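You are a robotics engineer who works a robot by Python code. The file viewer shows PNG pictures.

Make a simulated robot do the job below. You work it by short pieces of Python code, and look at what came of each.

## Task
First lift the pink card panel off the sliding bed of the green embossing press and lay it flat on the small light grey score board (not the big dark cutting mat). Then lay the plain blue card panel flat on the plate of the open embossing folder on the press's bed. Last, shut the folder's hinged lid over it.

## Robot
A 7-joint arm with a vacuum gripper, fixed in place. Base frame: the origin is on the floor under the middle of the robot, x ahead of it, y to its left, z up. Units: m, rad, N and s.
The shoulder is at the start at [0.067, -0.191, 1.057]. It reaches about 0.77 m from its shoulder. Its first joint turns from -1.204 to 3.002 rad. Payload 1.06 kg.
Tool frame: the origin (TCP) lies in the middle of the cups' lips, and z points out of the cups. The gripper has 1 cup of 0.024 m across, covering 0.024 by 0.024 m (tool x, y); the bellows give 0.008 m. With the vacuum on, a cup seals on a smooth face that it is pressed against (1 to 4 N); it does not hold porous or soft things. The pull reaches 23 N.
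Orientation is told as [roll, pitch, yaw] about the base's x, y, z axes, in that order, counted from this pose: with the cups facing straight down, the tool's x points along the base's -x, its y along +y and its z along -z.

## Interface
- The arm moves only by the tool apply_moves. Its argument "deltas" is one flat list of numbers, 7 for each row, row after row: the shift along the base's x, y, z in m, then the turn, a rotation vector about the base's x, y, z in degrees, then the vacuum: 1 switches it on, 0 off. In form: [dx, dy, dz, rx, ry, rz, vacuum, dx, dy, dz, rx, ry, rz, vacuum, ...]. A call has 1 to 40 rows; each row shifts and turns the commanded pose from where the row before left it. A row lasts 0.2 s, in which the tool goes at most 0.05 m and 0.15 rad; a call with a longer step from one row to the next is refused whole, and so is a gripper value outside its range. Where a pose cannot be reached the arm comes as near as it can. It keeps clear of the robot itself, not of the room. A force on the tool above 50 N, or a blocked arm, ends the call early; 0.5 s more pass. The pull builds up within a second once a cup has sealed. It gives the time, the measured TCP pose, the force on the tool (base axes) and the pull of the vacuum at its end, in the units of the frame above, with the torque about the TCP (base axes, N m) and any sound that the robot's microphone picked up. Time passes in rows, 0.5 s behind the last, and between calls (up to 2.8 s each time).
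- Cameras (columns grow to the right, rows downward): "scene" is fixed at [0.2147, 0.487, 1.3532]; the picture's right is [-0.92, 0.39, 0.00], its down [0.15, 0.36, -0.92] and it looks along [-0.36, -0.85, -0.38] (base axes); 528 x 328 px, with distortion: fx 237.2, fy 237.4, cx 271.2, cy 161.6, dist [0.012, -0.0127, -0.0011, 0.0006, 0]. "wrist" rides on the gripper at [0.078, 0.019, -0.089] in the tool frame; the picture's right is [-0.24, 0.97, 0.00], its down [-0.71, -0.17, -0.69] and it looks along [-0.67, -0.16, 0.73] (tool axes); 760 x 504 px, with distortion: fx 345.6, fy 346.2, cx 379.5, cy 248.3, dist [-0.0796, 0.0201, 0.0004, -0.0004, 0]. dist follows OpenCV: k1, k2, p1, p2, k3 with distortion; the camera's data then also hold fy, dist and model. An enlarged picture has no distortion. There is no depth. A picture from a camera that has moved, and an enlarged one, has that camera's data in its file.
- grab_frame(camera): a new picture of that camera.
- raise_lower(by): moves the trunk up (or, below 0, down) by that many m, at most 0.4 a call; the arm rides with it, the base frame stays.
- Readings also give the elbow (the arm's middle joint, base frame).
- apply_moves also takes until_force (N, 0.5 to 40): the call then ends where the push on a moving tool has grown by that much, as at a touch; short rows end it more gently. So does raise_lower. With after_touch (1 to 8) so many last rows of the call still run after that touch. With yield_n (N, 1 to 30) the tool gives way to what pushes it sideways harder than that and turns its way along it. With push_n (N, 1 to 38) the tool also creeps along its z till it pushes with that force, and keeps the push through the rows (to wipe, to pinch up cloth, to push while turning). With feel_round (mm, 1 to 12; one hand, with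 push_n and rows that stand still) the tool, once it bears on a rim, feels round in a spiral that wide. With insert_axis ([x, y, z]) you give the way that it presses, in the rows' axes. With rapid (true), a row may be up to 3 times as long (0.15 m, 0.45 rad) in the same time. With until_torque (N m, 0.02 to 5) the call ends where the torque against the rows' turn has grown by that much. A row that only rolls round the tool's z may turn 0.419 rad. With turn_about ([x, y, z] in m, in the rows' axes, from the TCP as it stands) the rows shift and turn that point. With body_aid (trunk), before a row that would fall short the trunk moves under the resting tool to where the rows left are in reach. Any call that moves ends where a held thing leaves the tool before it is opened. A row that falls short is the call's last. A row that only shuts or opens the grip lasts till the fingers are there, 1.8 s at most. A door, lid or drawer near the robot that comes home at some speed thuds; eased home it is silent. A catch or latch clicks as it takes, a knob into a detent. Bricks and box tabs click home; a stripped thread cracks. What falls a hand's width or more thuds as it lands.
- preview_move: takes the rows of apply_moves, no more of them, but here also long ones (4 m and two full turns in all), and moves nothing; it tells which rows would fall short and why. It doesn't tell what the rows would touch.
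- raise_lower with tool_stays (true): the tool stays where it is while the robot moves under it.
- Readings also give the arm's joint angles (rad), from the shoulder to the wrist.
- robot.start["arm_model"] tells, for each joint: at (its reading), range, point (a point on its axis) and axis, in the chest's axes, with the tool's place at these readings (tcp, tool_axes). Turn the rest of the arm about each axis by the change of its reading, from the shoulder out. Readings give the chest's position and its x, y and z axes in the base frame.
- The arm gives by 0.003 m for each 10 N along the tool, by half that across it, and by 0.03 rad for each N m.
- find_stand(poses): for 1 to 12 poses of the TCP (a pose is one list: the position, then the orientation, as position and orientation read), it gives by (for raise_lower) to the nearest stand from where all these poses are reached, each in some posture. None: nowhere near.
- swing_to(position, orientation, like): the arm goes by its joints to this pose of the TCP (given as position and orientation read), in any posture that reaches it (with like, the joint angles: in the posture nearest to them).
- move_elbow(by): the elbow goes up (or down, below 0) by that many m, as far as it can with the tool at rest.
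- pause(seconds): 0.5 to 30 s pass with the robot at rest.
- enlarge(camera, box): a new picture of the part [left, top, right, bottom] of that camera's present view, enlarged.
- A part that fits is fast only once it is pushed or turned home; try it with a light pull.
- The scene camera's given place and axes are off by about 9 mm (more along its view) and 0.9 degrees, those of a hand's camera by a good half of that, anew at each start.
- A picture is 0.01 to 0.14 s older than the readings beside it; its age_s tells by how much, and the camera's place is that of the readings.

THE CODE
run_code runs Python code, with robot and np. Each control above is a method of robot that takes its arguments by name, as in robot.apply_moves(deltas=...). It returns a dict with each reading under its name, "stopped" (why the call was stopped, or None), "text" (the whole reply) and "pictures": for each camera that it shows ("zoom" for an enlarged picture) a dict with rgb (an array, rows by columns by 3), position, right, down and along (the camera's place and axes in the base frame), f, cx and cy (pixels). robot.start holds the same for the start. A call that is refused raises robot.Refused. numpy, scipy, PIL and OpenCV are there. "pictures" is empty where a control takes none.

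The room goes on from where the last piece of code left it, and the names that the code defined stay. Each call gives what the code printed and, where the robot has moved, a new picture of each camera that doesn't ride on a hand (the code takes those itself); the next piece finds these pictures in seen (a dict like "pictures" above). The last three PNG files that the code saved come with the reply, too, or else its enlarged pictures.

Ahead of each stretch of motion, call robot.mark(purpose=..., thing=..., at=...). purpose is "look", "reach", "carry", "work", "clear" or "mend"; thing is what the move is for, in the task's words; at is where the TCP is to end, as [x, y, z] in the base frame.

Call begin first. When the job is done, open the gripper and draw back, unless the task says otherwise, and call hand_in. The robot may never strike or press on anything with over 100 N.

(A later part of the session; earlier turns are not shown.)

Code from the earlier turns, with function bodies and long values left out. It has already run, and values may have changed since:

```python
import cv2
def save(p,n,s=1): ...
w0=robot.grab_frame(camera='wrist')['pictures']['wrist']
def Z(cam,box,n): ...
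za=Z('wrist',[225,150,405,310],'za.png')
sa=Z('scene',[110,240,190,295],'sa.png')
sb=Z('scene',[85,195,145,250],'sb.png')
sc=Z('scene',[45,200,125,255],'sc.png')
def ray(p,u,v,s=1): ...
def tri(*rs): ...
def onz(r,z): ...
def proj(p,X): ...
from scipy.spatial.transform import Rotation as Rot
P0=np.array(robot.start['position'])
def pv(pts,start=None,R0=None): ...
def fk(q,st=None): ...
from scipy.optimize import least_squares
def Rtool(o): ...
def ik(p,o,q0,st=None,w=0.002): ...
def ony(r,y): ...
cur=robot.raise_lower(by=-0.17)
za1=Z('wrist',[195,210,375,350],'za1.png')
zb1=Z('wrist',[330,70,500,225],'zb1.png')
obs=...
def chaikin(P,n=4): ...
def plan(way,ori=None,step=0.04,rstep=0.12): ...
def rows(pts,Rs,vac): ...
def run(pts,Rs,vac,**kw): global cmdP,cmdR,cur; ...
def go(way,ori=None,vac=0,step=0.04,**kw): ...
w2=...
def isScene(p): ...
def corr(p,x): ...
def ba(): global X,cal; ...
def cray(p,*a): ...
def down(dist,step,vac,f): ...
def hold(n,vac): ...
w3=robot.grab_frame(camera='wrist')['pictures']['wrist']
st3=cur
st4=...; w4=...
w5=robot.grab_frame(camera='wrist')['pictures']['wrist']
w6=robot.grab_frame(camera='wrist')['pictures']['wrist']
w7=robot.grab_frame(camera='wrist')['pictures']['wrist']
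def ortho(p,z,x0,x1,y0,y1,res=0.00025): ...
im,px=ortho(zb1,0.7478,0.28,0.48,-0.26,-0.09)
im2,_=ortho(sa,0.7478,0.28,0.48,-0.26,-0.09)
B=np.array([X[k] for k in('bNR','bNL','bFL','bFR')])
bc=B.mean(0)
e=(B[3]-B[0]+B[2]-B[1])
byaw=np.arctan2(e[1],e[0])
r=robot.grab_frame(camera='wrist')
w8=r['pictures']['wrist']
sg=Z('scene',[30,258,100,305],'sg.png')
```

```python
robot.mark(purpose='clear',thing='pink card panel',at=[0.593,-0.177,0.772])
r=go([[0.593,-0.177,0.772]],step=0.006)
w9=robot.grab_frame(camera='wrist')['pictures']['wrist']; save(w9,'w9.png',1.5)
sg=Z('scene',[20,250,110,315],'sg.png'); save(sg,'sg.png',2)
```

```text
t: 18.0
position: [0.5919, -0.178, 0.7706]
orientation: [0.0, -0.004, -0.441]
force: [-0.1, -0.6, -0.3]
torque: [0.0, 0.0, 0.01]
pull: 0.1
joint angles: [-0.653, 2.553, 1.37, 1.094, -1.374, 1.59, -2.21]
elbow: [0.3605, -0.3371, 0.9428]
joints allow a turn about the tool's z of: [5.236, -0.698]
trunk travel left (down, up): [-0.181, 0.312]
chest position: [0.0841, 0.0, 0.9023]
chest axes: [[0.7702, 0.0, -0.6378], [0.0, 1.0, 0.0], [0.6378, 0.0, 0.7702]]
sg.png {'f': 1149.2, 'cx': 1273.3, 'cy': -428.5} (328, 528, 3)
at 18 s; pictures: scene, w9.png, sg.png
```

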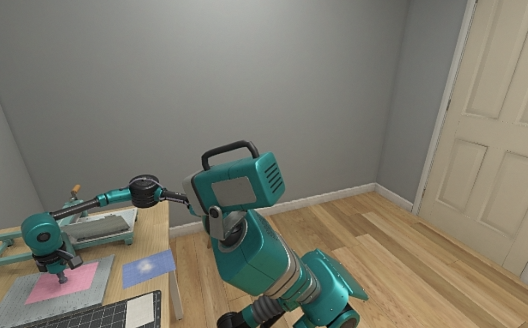

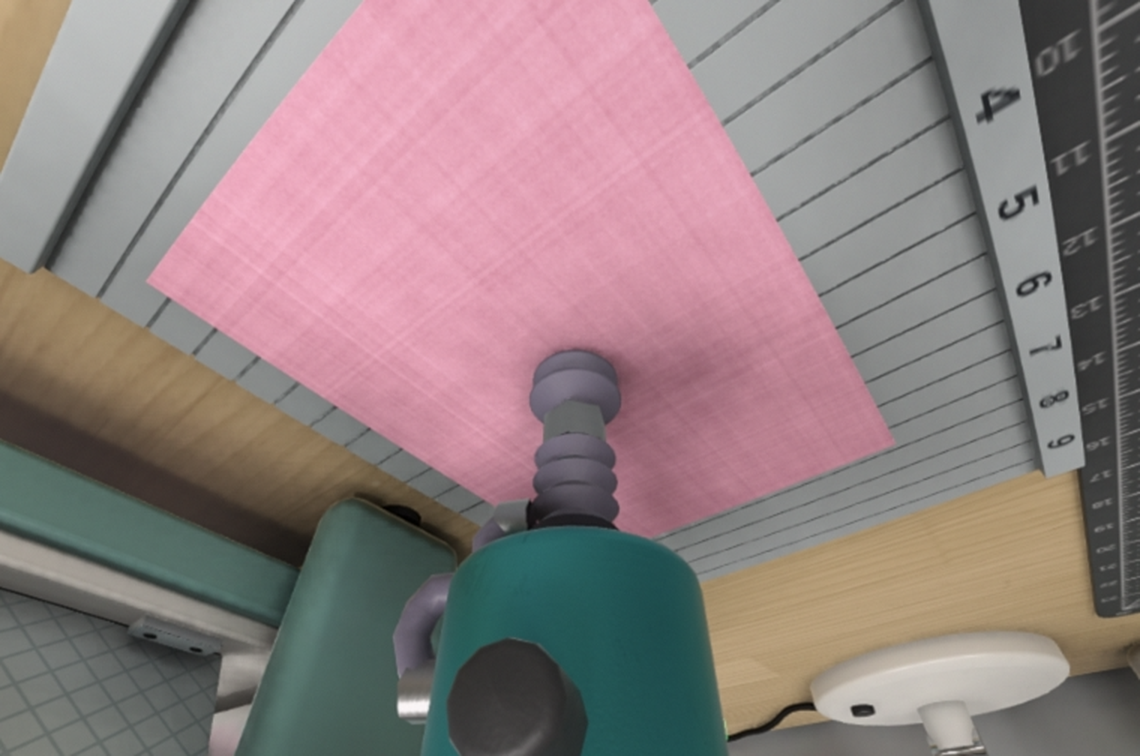

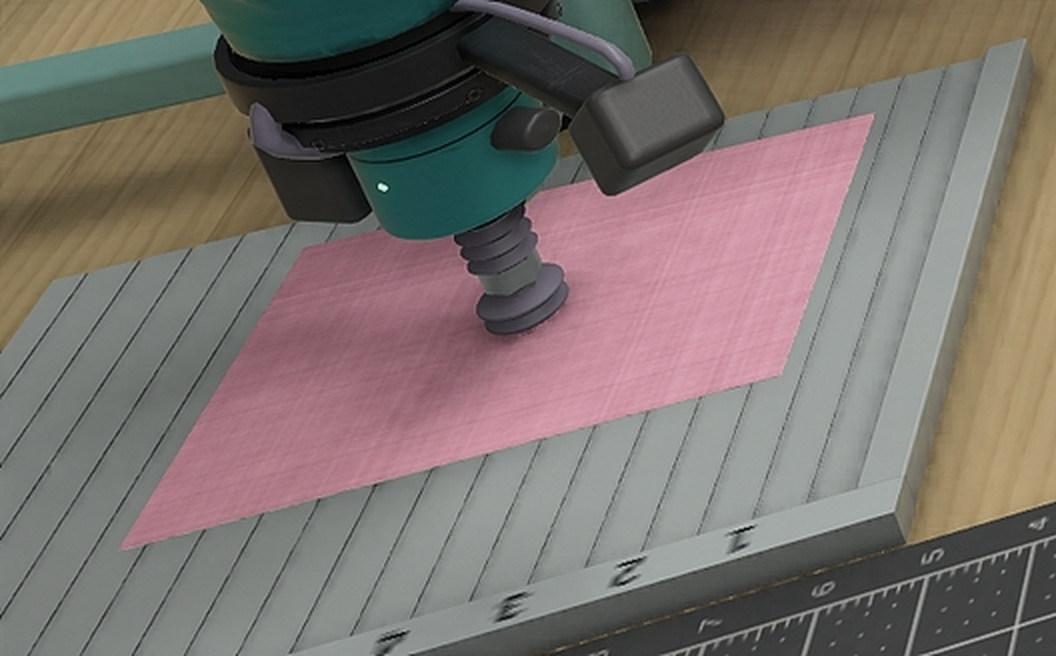

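```python
st9=cur
e1=Z('wrist',[0,120,135,230],'e1.png')
e2=Z('wrist',[570,240,750,340],'e2.png')
e3=Z('scene',[80,285,115,312],'e3.png'); save(e3,'e3.png',2)
# sub-pixel edges of the pink card in the wrist pictures
from scipy.ndimage import map_coordinates,gaussian_filter
def edge(p,a,b,score,n=25,w=7,t0=.08,t1=.92):
    a=np.array(a,float);b=np.array(b,float);d=(b-a)/np.linalg.norm(b-a);nn=np.array([-d[1],d[0]])
    S=gaussian_filter(score(p['rgb'].astype(float)),1.0);out=[]
    s=np.arange(-w,w+.01,.1)
    for t in np.linspace(t0,t1,n):
        c=a+(b-a)*t;q=c+np.outer(s,nn)
        v=sum(map_coordinates(S,[q[:,1]+k*d[1],q[:,0]+k*d[0]],order=3,prefilter=False) for k in(-2,-1,0,1,2))
        g=np.abs(np.gradient(v));g=np.clip(g-.5*g.max(),0,None)
        out.append(c+nn*(g@s)/g.sum())
    return np.array(out)
pk=lambda I:I[...,0]-I[...,1]
for n,p in dict(w3=w3,w4=w4,w5=w5,w6=w6,w7=w7,w8=w8,w9=w9).items():
    E=[edge(p,(98,188),(241,0),pk),edge(p,(98,188),(200,255),pk),edge(p,(435,0),(596,293),pk),edge(p,(596,293),(440,354),pk)]
    print(n,[e.mean(0).round(2).tolist() for e in E])
```

```text
e1.png {'f': 1458.3, 'cx': 1773.6, 'cy': 584.9} (505, 760, 3)
e2.png {'f': 1282.6, 'cx': -724.4, 'cy': 86.2} (505, 760, 3)
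e3.png {'f': 2817.8, 'cx': 2333.4, 'cy': -1467.1} (328, 528, 3)
w3 [[168.03, 92.88], [149.1, 221.35], [515.84, 146.31], [518.83, 325.61]]
w4 [[168.16, 92.98], [149.13, 221.3], [515.85, 146.31], [518.73, 325.37]]
w5 [[168.06, 92.9], [148.74, 221.89], [515.86, 146.3], [518.94, 325.9]]
w6 [[167.85, 92.74], [148.19, 222.74], [515.89, 146.29], [519.24, 326.67]]
w7 [[167.75, 92.67], [148.1, 222.88], [515.93, 146.26], [519.22, 326.62]]
w8 [[167.75, 92.67], [148.1, 222.87], [515.92, 146.27], [519.22, 326.62]]
w9 [[168.11, 92.94], [148.86, 221.72], [515.88, 146.29], [518.91, 325.83]]
at 18 s; pictures: e1.png, e2.png, e3.png
```

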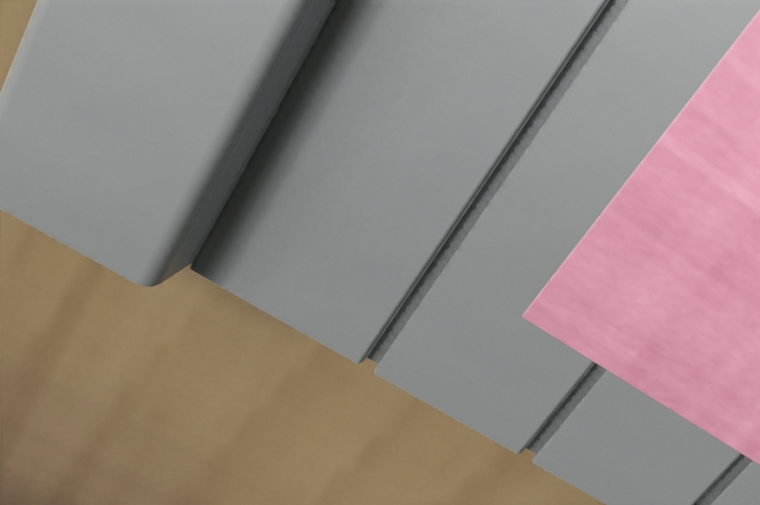

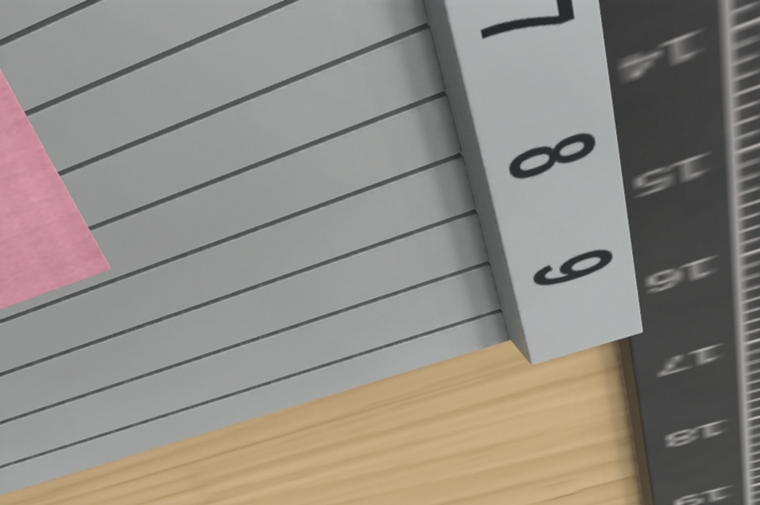

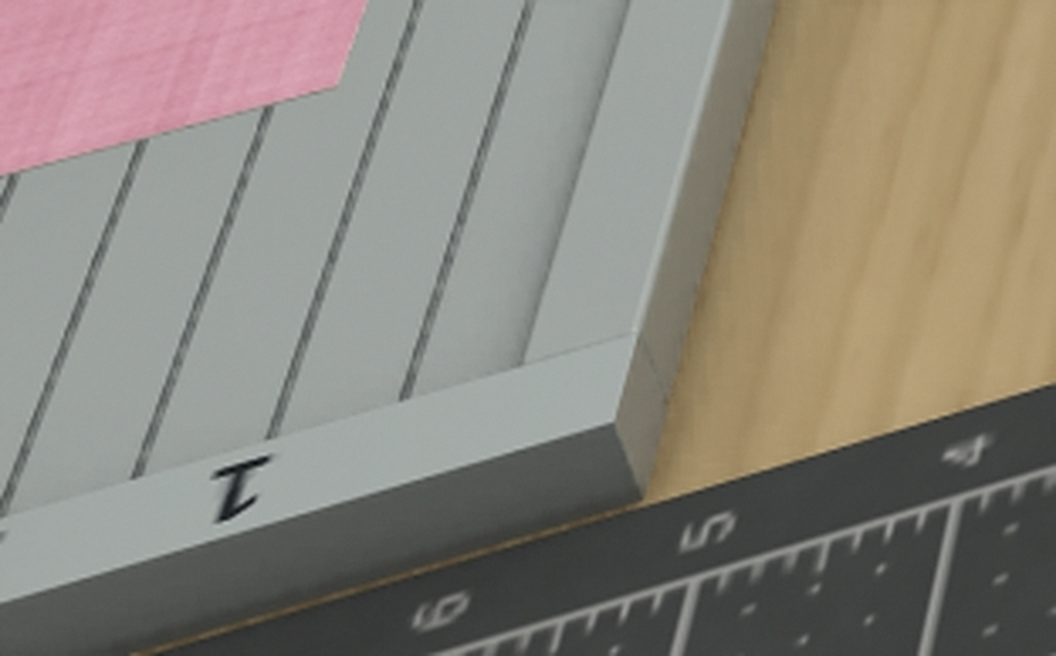

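```python
def vert(r,b):
    o,d=r;t=((b[:2]-o[:2])@d[:2])/(d[:2]@d[:2]);return o+t*d
b1=onz(cray(e1,191,266),0.7585);print(b1,vert(cray(e1,147,291),b1))
b2=onz(cray(e2,510,341),0.7585);print(b2,vert(cray(e2,532,364),b2))
def fitcard(items,x0,size=(0.148,0.105),flat=None):
    # items: list of (picture, edge id, pixel points); ids: N,F,L,R
    rs=[(k,cray(p,*uv)) for p,k,pts in items for uv in pts]
    def f(x):
        R=Rot.from_euler('xyz',x[3:6]).as_matrix();out=[]
        for k,(o,d) in rs:
            o2=R.T@(o-x[:3]);d2=R.T@d;q=o2-d2*o2[2]/d2[2]
            out.append({'N':q[0]+size[0]/2,'F':q[0]-size[0]/2,'L':q[1]-size[1]/2,'R':q[1]+size[1]/2}[k])
        if flat is not None: out+=[100*(x[2]-flat),10*x[3],10*x[4]]
        return np.array(out)*1000
    r=least_squares(f,x0,loss='soft_l1',f_scale=.3,x_scale=.001)
    return r.x,np.sqrt(np.mean(r.fun**2))
for p,st in((w3,st3),(w4,st4),(w9,st9)):
    it=[(p,'N',edge(p,(98,188),(241,0),pk)),(p,'R',edge(p,(98,188),(325,332),pk)),(p,'L',edge(p,(435,0),(596,293),pk)),(p,'F',edge(p,(596,293),(440,354),pk))]
    x,e=fitcard(it,np.r_[st['position'],0,0,0]);print(x[:3]-st['position'],np.degrees(x[3:]),e)
```

```text
[ 0.4975 -0.2702  0.7585] [ 0.4973 -0.2702  0.7626]
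[ 0.7476 -0.089   0.7585] [ 0.7475 -0.0888  0.7623]
[ 0.0004 -0.0017  0.005 ] [0.1452 0.2477 0.0656] 0.03088110920345852
[ 0.001  -0.0021  0.0048] [-0.0196 -0.0357 -0.4531] 0.02574787888689419
[ 0.0013 -0.0012  0.0067] [-0.1042  0.0035 -0.3628] 0.027946043437637506
at 18 s; pictures: none, as the robot has not moved
```

```python
f1=Z('scene',[15,165,165,275],'f1.png')
im=cv2.resize(f1['rgb'],None,fx=2.5,fy=2.5,interpolation=cv2.INTER_CUBIC)
J=fk(cur['joint angles'])[2]
for u,v in proj(corr(f1,cal),J): cv2.circle(im,(int(2.5*u),int(2.5*v)),4,(255,0,0),-1)
save(im,'f1.png');print(J)
# tab and pillar
print('tab root near',tri(cray(za,527,201),cray(sb,547,247,2),cray(za1,630,370)))
print('tab tip',[ (ony(cray(sb,531,231,2),y),ony(cray(sb,397,255,2),y)) for y in(-.262,-.256,-.25)])
print('lid far top',ony(cray(sc,204,318,2),-.262))
print('knob',tri(cray(w2,1067,482,1.5),cray(sc,130,325,2)))
print('pillar bottom near',tri(cray(w4,352,473,1.5),cray(w5,327,525,1.5)),'far',tri(cray(w4,455,523,1.5),cray(w9,452,545,1.5)))
for z in (.75,.753): print(onz(cray(w4,352,473,1.5),z),onz(cray(w4,455,523,1.5),z))
f2=Z('wrist',[0,280,330,504],'f2.png')
```

```text
f1.png {'f': 698.0, 'cx': 801.6, 'cy': -10.2} (328, 528, 3)
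[[ 0.0995 -0.1244  0.8895]
 [ 0.0995 -0.1914  0.8895]
 [ 0.1729 -0.2417  0.9064]
 [ 0.3605 -0.3355  0.9437]
 [ 0.4523 -0.3187  0.9513]
 [ 0.5915 -0.1773  0.955 ]
 [ 0.5917 -0.1774  0.9001]]
tab root near (array([ 0.4471, -0.2626,  0.9092]), [0.0005, 0.0002, 0.0004])
tab tip [(array([ 0.4492, -0.262 ,  0.9153]), array([ 0.4796, -0.262 ,  0.9158])), (array([ 0.4474, -0.256 ,  0.9187]), array([ 0.4777, -0.256 ,  0.9192])), (array([ 0.4457, -0.25  ,  0.9222]), array([ 0.4757, -0.25  ,  0.9227]))]
lid far top [ 0.5997 -0.262   0.9105]
knob (array([ 0.6325, -0.2998,  0.889 ]), [0.0016, 0.0016])
pillar bottom near (array([ 0.6104, -0.308 ,  0.7501]), [0.0001, 0.0001]) far (array([ 0.6685, -0.3101,  0.7454]), [0.0004, 0.0004])
[ 0.6105 -0.3082  0.75  ] [ 0.6639 -0.3033  0.75  ]
[ 0.6086 -0.3038  0.753 ] [ 0.6607 -0.2991  0.753 ]
f2.png {'f': 713.1, 'cx': 854.9, 'cy': -65.5} (505, 760, 3)
at 18 s; pictures: f1.png, f2.png
```

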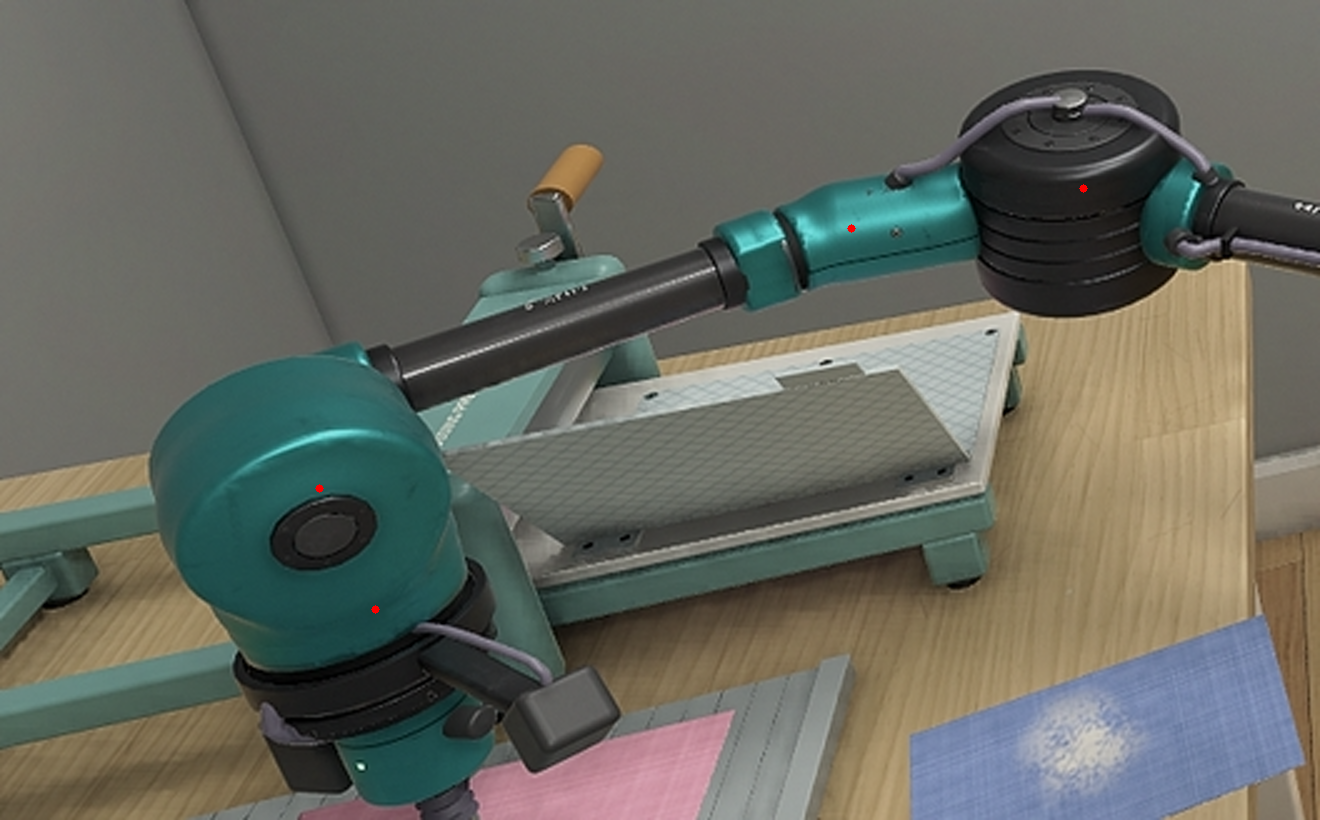

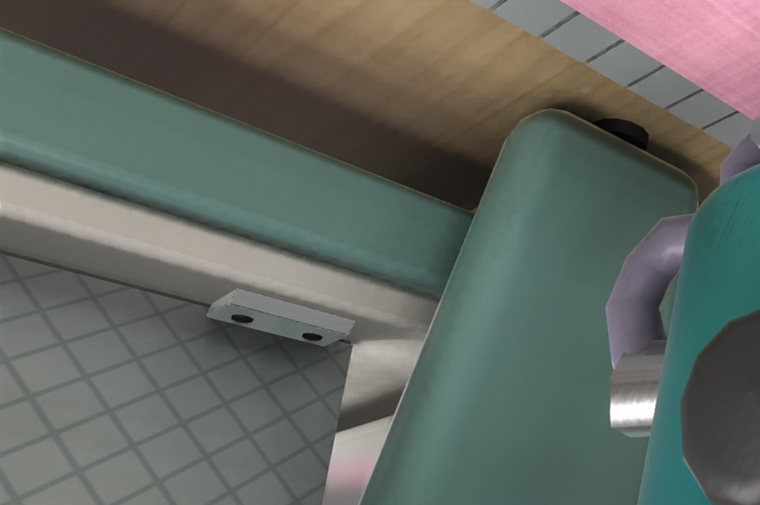

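```python
def O(yaw,pitch=0,roll=0):
    return (Rot.from_euler('x',roll,degrees=True)*Rot.from_euler('y',pitch,degrees=True)*Rot.from_euler('z',yaw,degrees=True)).as_euler('xyz',degrees=True)
def look(box=[20,235,150,315]):
    global wl,sl
    wl=robot.grab_frame(camera='wrist')['pictures']['wrist']; save(wl,'wl.png',1.5)
    sl=robot.enlarge(camera='scene',box=box)['pictures']['zoom']; save(sl,'sl.png',2)
robot.mark(purpose='mend',thing='pink card panel',at=[0.556,-0.177,0.763])
r=go([[0.578,-0.177,0.7635]],O(-25,-8),step=0.006)
r=go([[0.556,-0.177,0.763]],step=0.004,until_force=7)
look()
```

```text
t: 19.0
position: [0.5751, -0.1771, 0.7628]
orientation: [0.056, -0.123, -0.438]
force: [0.4, 0.7, -0.3]
torque: [-0.02, 0.02, 0.01]
pull: 0.1
joint angles: [-0.632, 2.442, 1.361, 1.337, -1.456, 1.457, -2.086]
elbow: [0.342, -0.3658, 0.9448]
joints allow a turn about the tool's z of: [5.061, -0.873]
trunk travel left (down, up): [-0.181, 0.312]
chest position: [0.084, 0.0, 0.9023]
chest axes: [[0.7702, 0.0, -0.6378], [0.0, 1.0, 0.0], [0.6378, 0.0, 0.7702]]
t: 20.9
position: [0.5551, -0.1762, 0.763]
orientation: [0.056, -0.123, -0.438]
force: [-0.3, 0.3, -0.6]
torque: [0.03, -0.02, -0.02]
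pull: 0.0
joint angles: [-0.611, 2.395, 1.349, 1.449, -1.457, 1.454, -2.023]
elbow: [0.3346, -0.3763, 0.9487]
joints allow a turn about the tool's z of: [5.061, -0.873]
trunk travel left (down, up): [-0.181, 0.312]
chest position: [0.084, 0.0, 0.9023]
chest axes: [[0.7702, 0.0, -0.6378], [0.0, 1.0, 0.0], [0.6378, 0.0, 0.7702]]
at 21 s; pictures: scene, wl.png, sl.png
```

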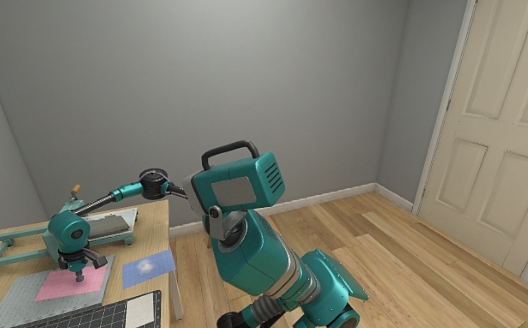

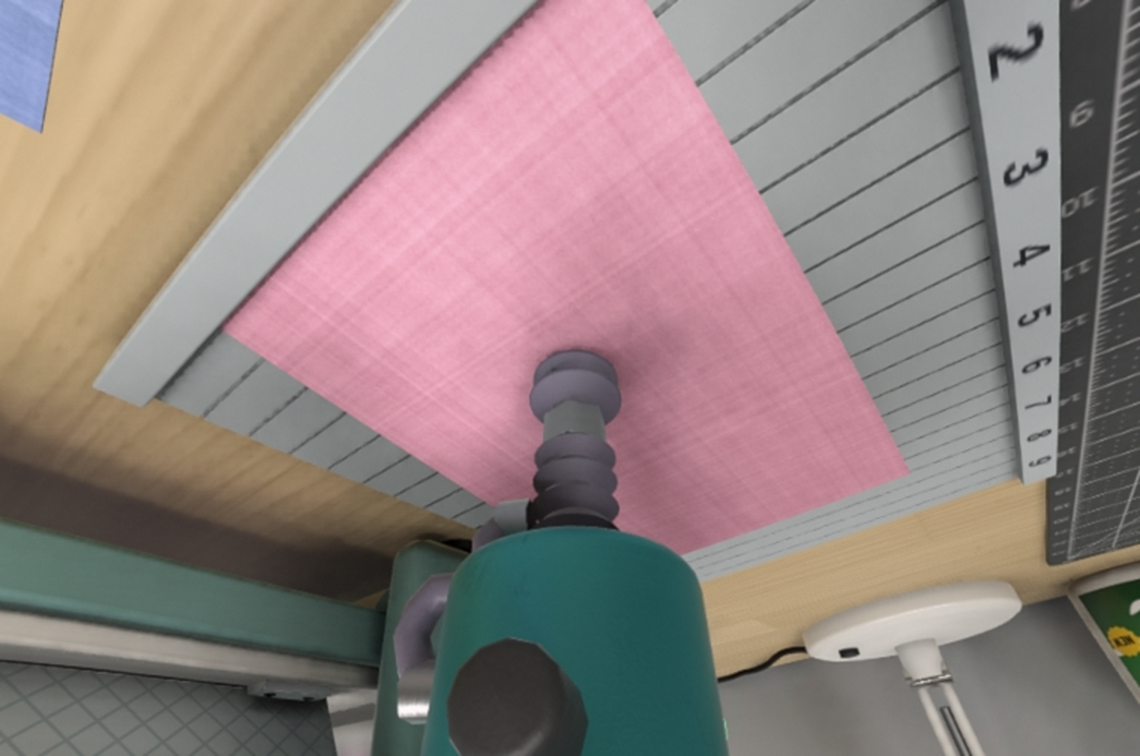

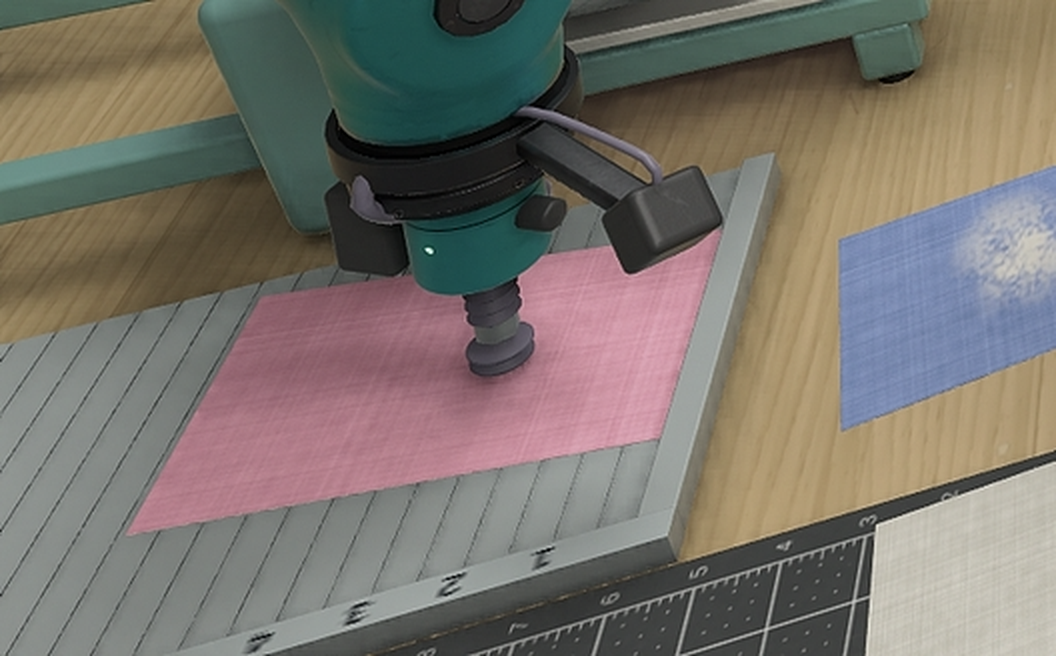

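```python
robot.mark(purpose='mend',thing='pink card panel',at=[0.510,-0.177,0.766])
r=go([[0.528,-0.177,0.763],[0.517,-0.177,0.766],[0.510,-0.177,0.766]],O(-25,0),step=0.005,until_force=7)
look()
```

```text
t: 23.7
position: [0.5101, -0.1765, 0.7656]
orientation: [0.008, -0.002, -0.436]
force: [0.5, 0.0, 0.0]
torque: [0.01, 0.01, -0.01]
pull: 0.0
joint angles: [-0.607, 2.34, 1.36, 1.559, -1.382, 1.552, -1.97]
elbow: [0.3226, -0.39, 0.9436]
joints allow a turn about the tool's z of: [5.061, -1.047]
trunk travel left (down, up): [-0.181, 0.312]
chest position: [0.084, 0.0, 0.9025]
chest axes: [[0.7703, 0.0, -0.6376], [0.0, 1.0, 0.0], [0.6376, 0.0, 0.7703]]
at 24 s; pictures: scene, wl.png, sl.png
```

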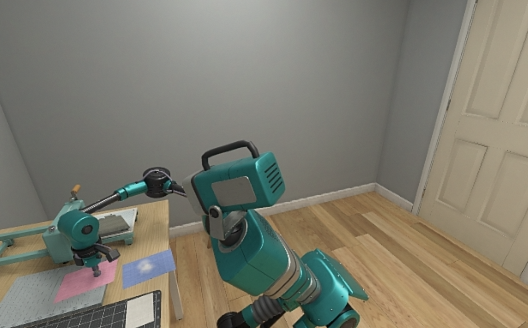

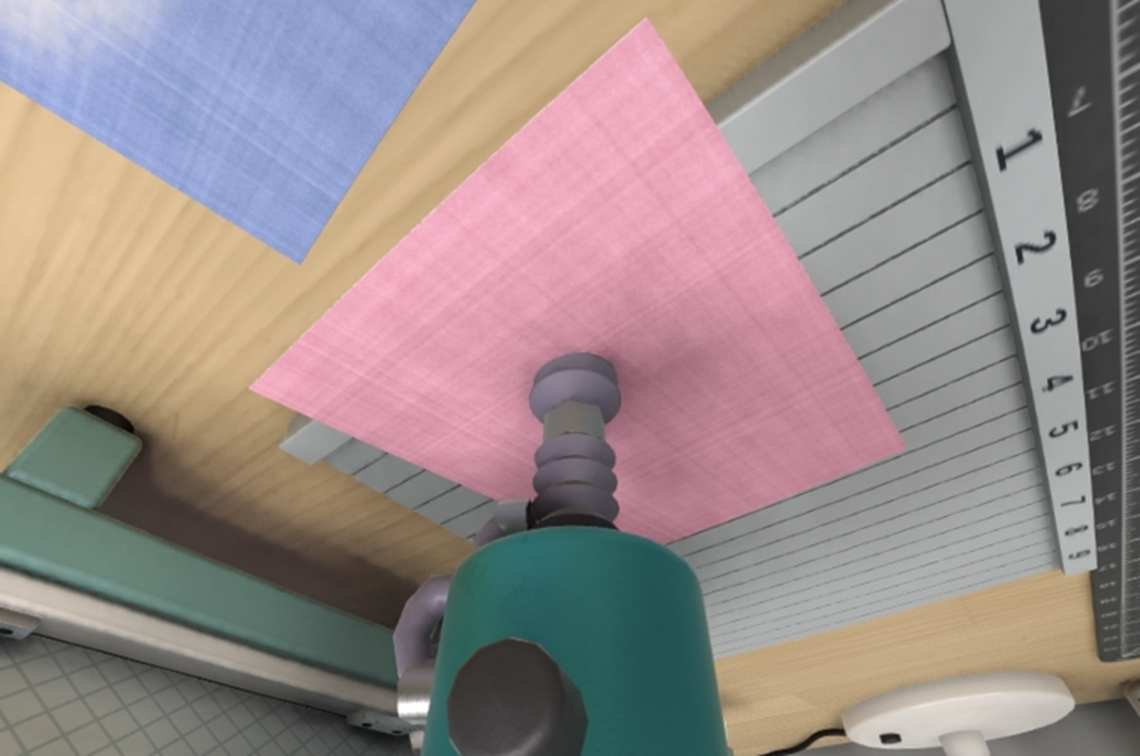

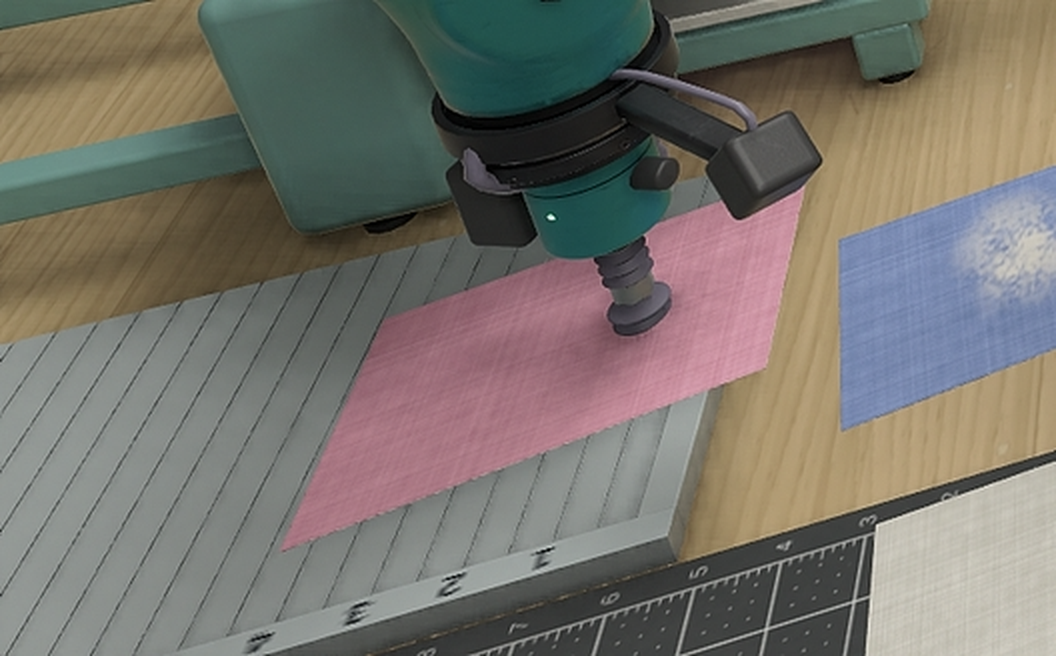

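```python
def tcp_of(p):
    # TCP pose from the wrist camera's data
    Rc=np.array([p['right'],p['down'],p['along']]).T; R0=np.array([w0['right'],w0['down'],w0['along']]).T
    R=Rc@R0.T; return np.array(p['position'])+R@(P0-w0['position']),Rot.from_matrix(R)
c=lambda u,v:((u+.5)/1.5-.5,(v+.5)/1.5-.5)
p=wl
it=[(p,'N',edge(p,c(249,388),c(646,17),pk)),(p,'R',edge(p,c(249,388),c(490,497),pk)),(p,'L',edge(p,c(646,17),c(906,448),pk)),(p,'F',edge(p,c(906,448),c(675,540),pk))]
T,R=tcp_of(p)
x,e=fitcard(it,np.r_[T+[.02,0,0],0,0.1,0]);n=Rot.from_euler('xyz',x[3:]).apply([0,0,1])
print(T,x[:3]-T,np.degrees(x[3:]),e,'height on axis',(x[:3]-T)@n/(R.apply([0,0,1])@n))
print(x[:3]+Rot.from_euler('xyz',x[3:]).apply([[.074,0,0],[-.074,0,0]]))
zu=Z('wrist',[335,200,435,300],'zu.png')
```

```text
[ 0.5093 -0.1765  0.7656] [ 0.0256 -0.0005  0.0025] [-0.0445  7.365   1.5585] 0.03728319445184645 height on axis 0.005800741024965575
[[ 0.6083 -0.175   0.7586]
 [ 0.4616 -0.179   0.7776]]
zu.png {'f': 1739.6, 'cx': 351.9, 'cy': 243.5} (505, 760, 3)
at 24 s; pictures: zu.png
```

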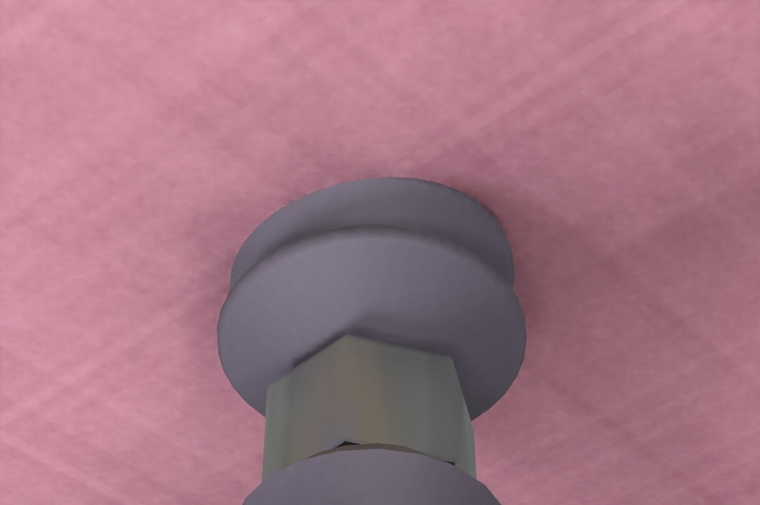

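```python
from scipy.interpolate import PchipInterpolator
def keyed(keys,n,h=0.005):
    # keys: t, x, y, z (of the point h above the lip), yaw, pitch, roll
    K=np.array(keys,float); V=PchipInterpolator(K[:,0],K[:,1:])(np.linspace(K[0,0],K[-1,0],n+1)[1:])
    Rs=Rot.from_euler('xyz',[O(*v[3:6]) for v in V],degrees=True)
    return V[:,:3]+Rs.apply([0,0,-h]),Rs
pts,Rs=keyed([[0,.510,-.177,.771,-25,0,0],[.12,.520,-.177,.777,-25,-2,0],[.42,.563,-.177,.786,-25,-17,0],[.88,.552,-.177,.797,-25,-51,0],[1,.550,-.177,.798,-25,-55,0]],14)
t=robot.preview_move(deltas=rows(pts,Rs,0))['text'];print(t)
if t.startswith('every'):
    robot.mark(purpose='mend',thing='pink card panel',at=pts[-1].round(3).tolist())
    run(pts,Rs,0); look()
```

```text
every row is in reach
t: 26.9
position: [0.5538, -0.1767, 0.7962]
orientation: [0.545, -0.837, -0.676]
force: [0.2, 0.7, 0.4]
torque: [0.01, 0.06, -0.01]
pull: 0.0
joint angles: [-0.538, 2.155, 1.363, 2.089, -2.276, 1.157, -1.415]
elbow: [0.2811, -0.4257, 0.9452]
joints allow a turn about the tool's z of: [4.712, -2.094]
trunk travel left (down, up): [-0.181, 0.312]
chest position: [0.0842, 0.0, 0.902]
chest axes: [[0.77, 0.0, -0.638], [0.0, 1.0, 0.0], [0.638, 0.0, 0.77]]
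at 27 s; pictures: scene, wl.png, sl.png
```

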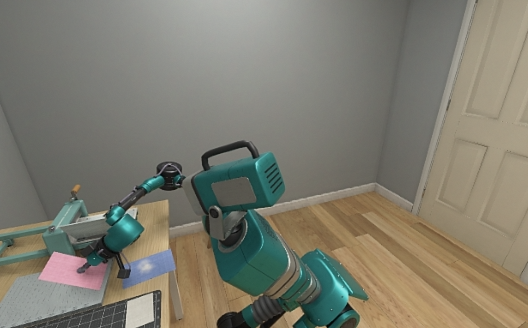

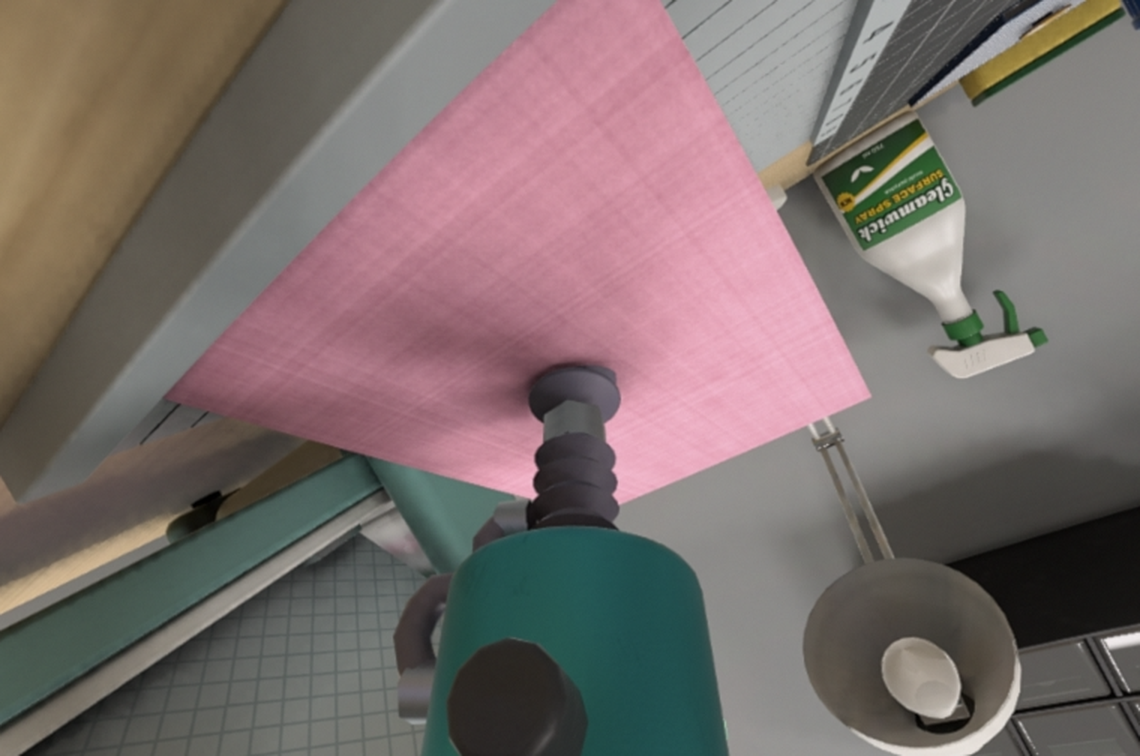

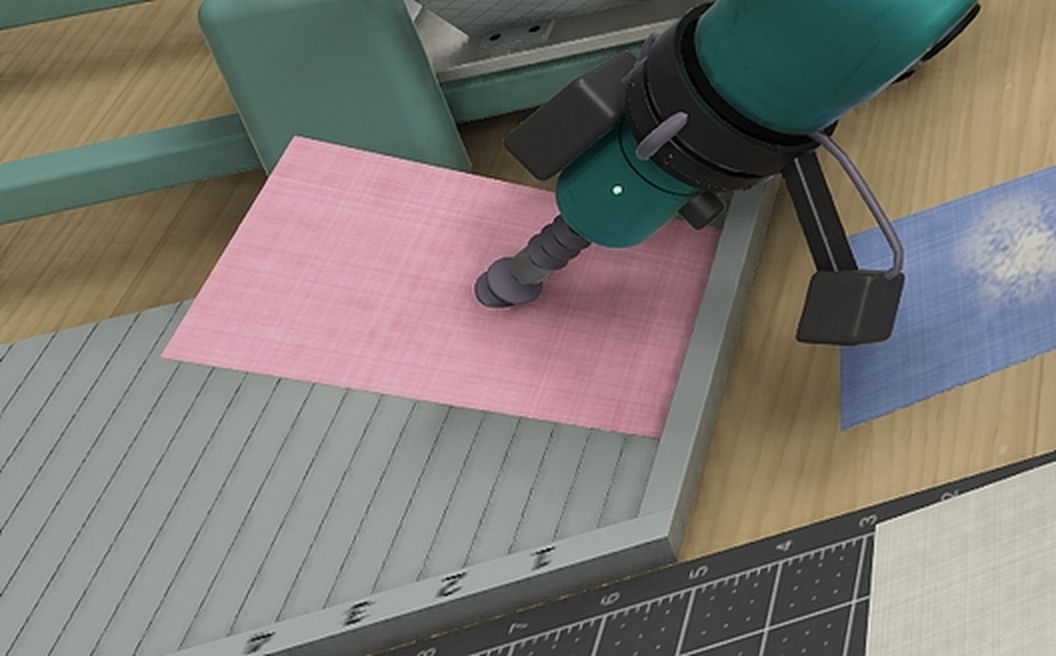

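```python
p=wl
it=[(p,'R',edge(p,c(168,400),c(490,491),pk,t0=.55)),(p,'R',edge(p,c(168,400),c(490,491),pk,n=8,t0=.02,t1=.12)),(p,'L',edge(p,c(662,0),c(871,398),pk)),(p,'F',edge(p,c(871,398),c(622,502),pk,t0=.3))]
T,R=tcp_of(p)
C3=[tri(cray(p,871,398,1.5),cray(sl,162,356,2))];print(C3)
its=[(sl,'F',edge(sl,(81,178),(147.5,68),pk,w=4)),(sl,'L',edge(sl,(81,178),(329,219),pk,w=4)),(sl,'R',edge(sl,(147.5,68),(255,90),pk,w=4))]
x,e=fitcard(it+its,np.r_[T+[.0,0,0.01],0,-0.7,0]);n=Rot.from_euler('xyz',x[3:]).apply([0,0,1])
print(T,x[:3]-T,np.degrees(x[3:]),e,'height on axis',(x[:3]-T)@n/(R.apply([0,0,1])@n))
print(x[:3]+Rot.from_euler('xyz',x[3:]).apply([[.074,0,0],[-.074,0,0]]))
zu=Z('wrist',[335,200,435,300],'zu.png')
```

```text
[(array([ 0.6154, -0.1248,  0.851 ]), [0.0013, 0.0013])]
[ 0.553  -0.1774  0.7955] [0.004  0.0006 0.0104] [ -2.5045 -37.8682   1.2524] 1.4905230520724684 height on axis 0.006006368749481383
[[ 0.6154 -0.1755  0.8513]
 [ 0.4986 -0.1781  0.7605]]
zu.png {'f': 1739.6, 'cx': 351.9, 'cy': 243.5} (505, 760, 3)
at 27 s; pictures: zu.png
```

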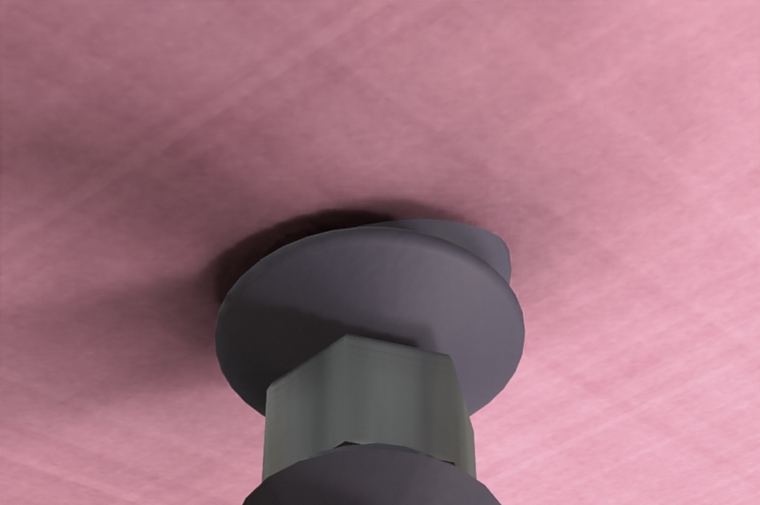

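```python
pts,Rs=keyed([[0,.550,-.177,.798,-25,-55,0],[.1,.553,-.177,.805,-25,-52,0],[.4,.575,-.177,.829,-25,-43,0],[.7,.611,-.177,.844,-25,-37,0],[.93,.644,-.177,.842,-25,-31,0],[1,.650,-.177,.842,-25,-30,0]],13)
print(np.c_[pts,pts+Rs.apply([0,0,.183])])
t=robot.preview_move(deltas=rows(pts,Rs,0))['text'];print(t)
if t.startswith('every'):
    robot.mark(purpose='mend',thing='pink card panel',at=pts[-1].round(3).tolist())
    run(pts,Rs,0); look([0,230,150,325])
```

```text
[[ 0.5561 -0.177   0.8003  0.4105 -0.177   0.9112]
 [ 0.5594 -0.177   0.806   0.4186 -0.177   0.9228]
 [ 0.5643 -0.177   0.8124  0.4286 -0.177   0.9352]
 [ 0.5704 -0.177   0.8188  0.4398 -0.177   0.9471]
 [ 0.577  -0.177   0.8244  0.4513 -0.177   0.9574]
 [ 0.5845 -0.177   0.8293  0.4629 -0.177   0.966 ]
 [ 0.5933 -0.177   0.8343  0.4753 -0.177   0.9741]
 [ 0.603  -0.177   0.8382  0.4885 -0.177   0.981 ]
 [ 0.613  -0.177   0.84    0.5024 -0.177   0.9858]
 [ 0.624  -0.177   0.8395  0.5186 -0.177   0.9891]
 [ 0.6358 -0.177   0.8384  0.5363 -0.177   0.992 ]
 [ 0.6459 -0.177   0.8377  0.5513 -0.177   0.9944]
 [ 0.6525 -0.177   0.8377  0.561  -0.177   0.9962]]
every row is in reach
t: 29.9
position: [0.6504, -0.1769, 0.8364]
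orientation: [0.245, -0.468, -0.492]
force: [1.1, -0.3, 0.1]
torque: [0.03, 0.03, 0.02]
pull: 0.1
joint angles: [-0.538, 2.485, 1.4, 1.239, -1.613, 1.255, -2.107]
elbow: [0.3408, -0.3508, 0.9709]
joints allow a turn about the tool's z of: [5.061, -0.873]
trunk travel left (down, up): [-0.181, 0.312]
chest position: [0.0841, -0.0001, 0.9019]
chest axes: [[0.77, 0.0001, -0.6381], [0.0, 1.0, 0.0001], [0.6381, 0.0, 0.77]]
at 30 s; pictures: scene, wl.png, sl.png
```

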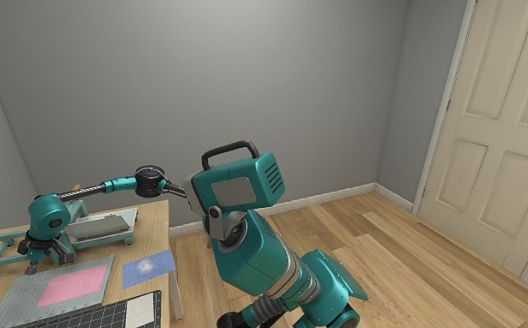

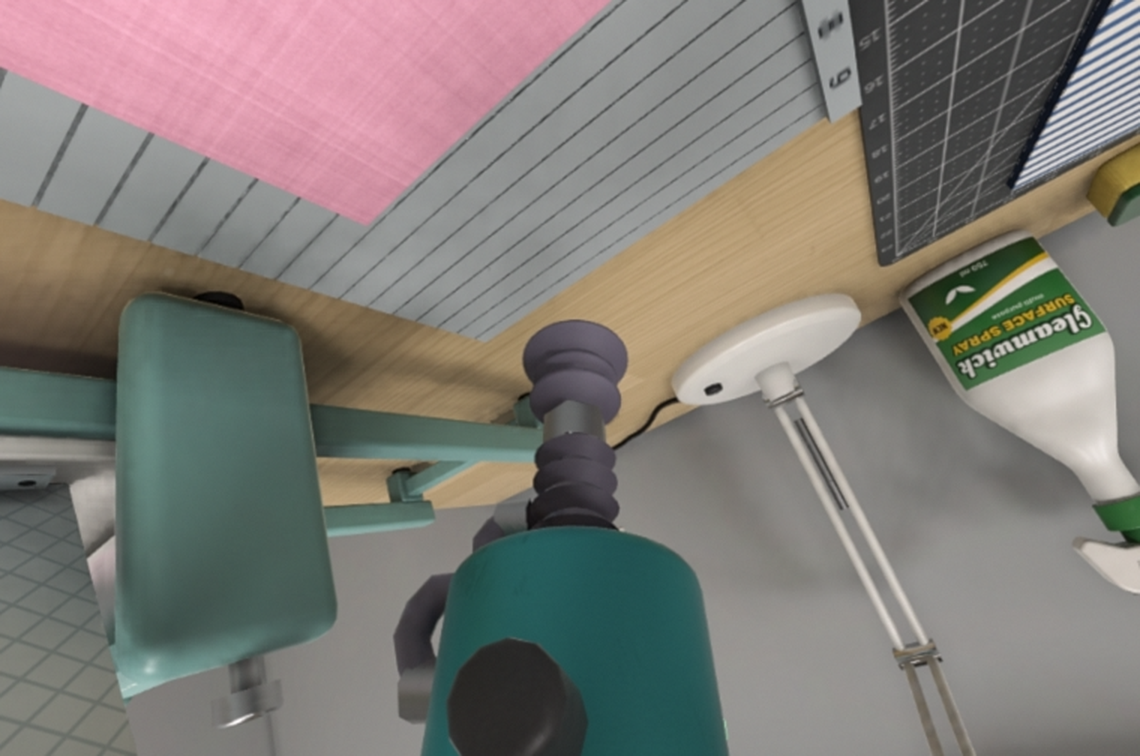

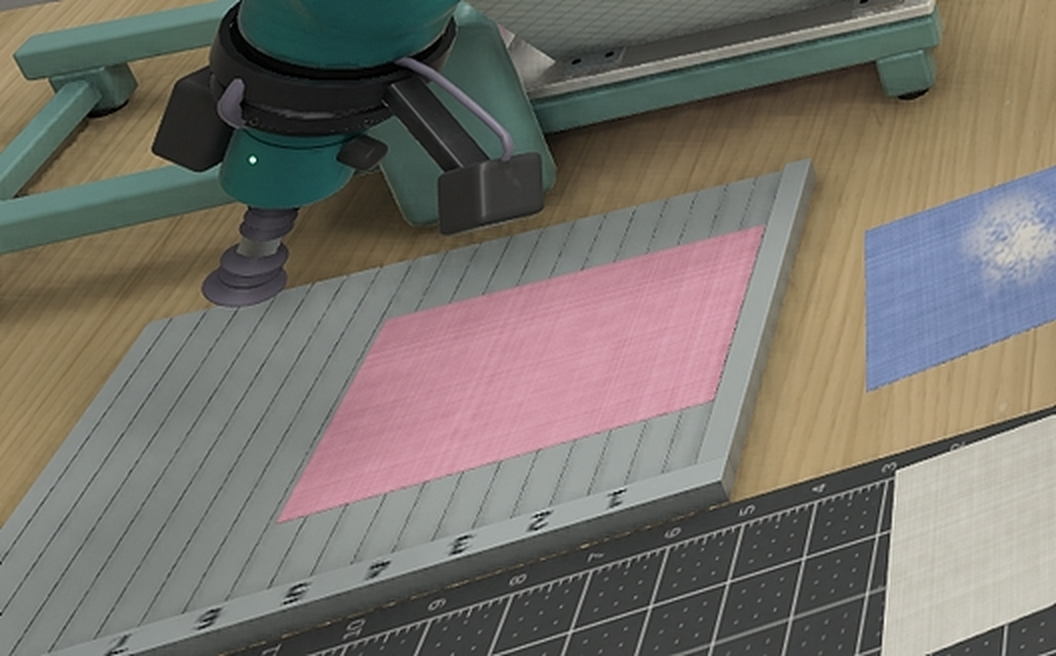

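```python
print('pink corners',[onz(cray(sl,*uv,2),0.7588) for uv in((277,523),(385,320),(765,226),(714,400))])
pts,Rs=plan([[0.50,-0.175,0.84],[0.346,-0.174,0.815],[0.346,-0.174,0.760]],O(-17),step=0.04)
tail=np.array([[0.346,-0.174,z] for z in(0.755,0.7525,0.7505,0.7485,0.747,0.746,0.746,0.746,0.746)])
pts=np.r_[pts,tail];Rs=Rot.concatenate([Rs]+[Rs[len(Rs)-1]]*len(tail))
t=robot.preview_move(deltas=rows(pts,Rs,0))['text'];print(t)
if t.startswith('every'):
    robot.mark(purpose='reach',thing='plain blue card panel',at=[0.346,-0.174,0.746])
    run(pts,Rs,0); look([100,225,200,300]); wb0=wl
```

```text
pink corners [array([ 0.649 , -0.1231,  0.7588]), array([ 0.6499, -0.2282,  0.7588]), array([ 0.5002, -0.2268,  0.7588]), array([ 0.4999, -0.1228,  0.7588])]
every row is in reach
t: 34.0
position: [0.3453, -0.1758, 0.7462]
orientation: [0.004, 0.003, -0.292]
force: [0.3, -0.2, 3.0]
mean force: [-0.05, -0.46, 2.52]
torque: [0.03, 0.01, -0.01]
pull: 0.0
joint angles: [-0.553, 2.072, 1.34, 2.248, -1.41, 1.515, -1.693]
elbow: [0.2619, -0.4449, 0.9378]
joints allow a turn about the tool's z of: [4.712, -1.222]
trunk travel left (down, up): [-0.181, 0.312]
chest position: [0.0841, 0.0001, 0.9039]
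chest axes: [[0.7711, 0.0, -0.6367], [0.0, 1.0, 0.0], [0.6367, 0.0, 0.7711]]
at 34 s; pictures: scene, wl.png, sl.png
```

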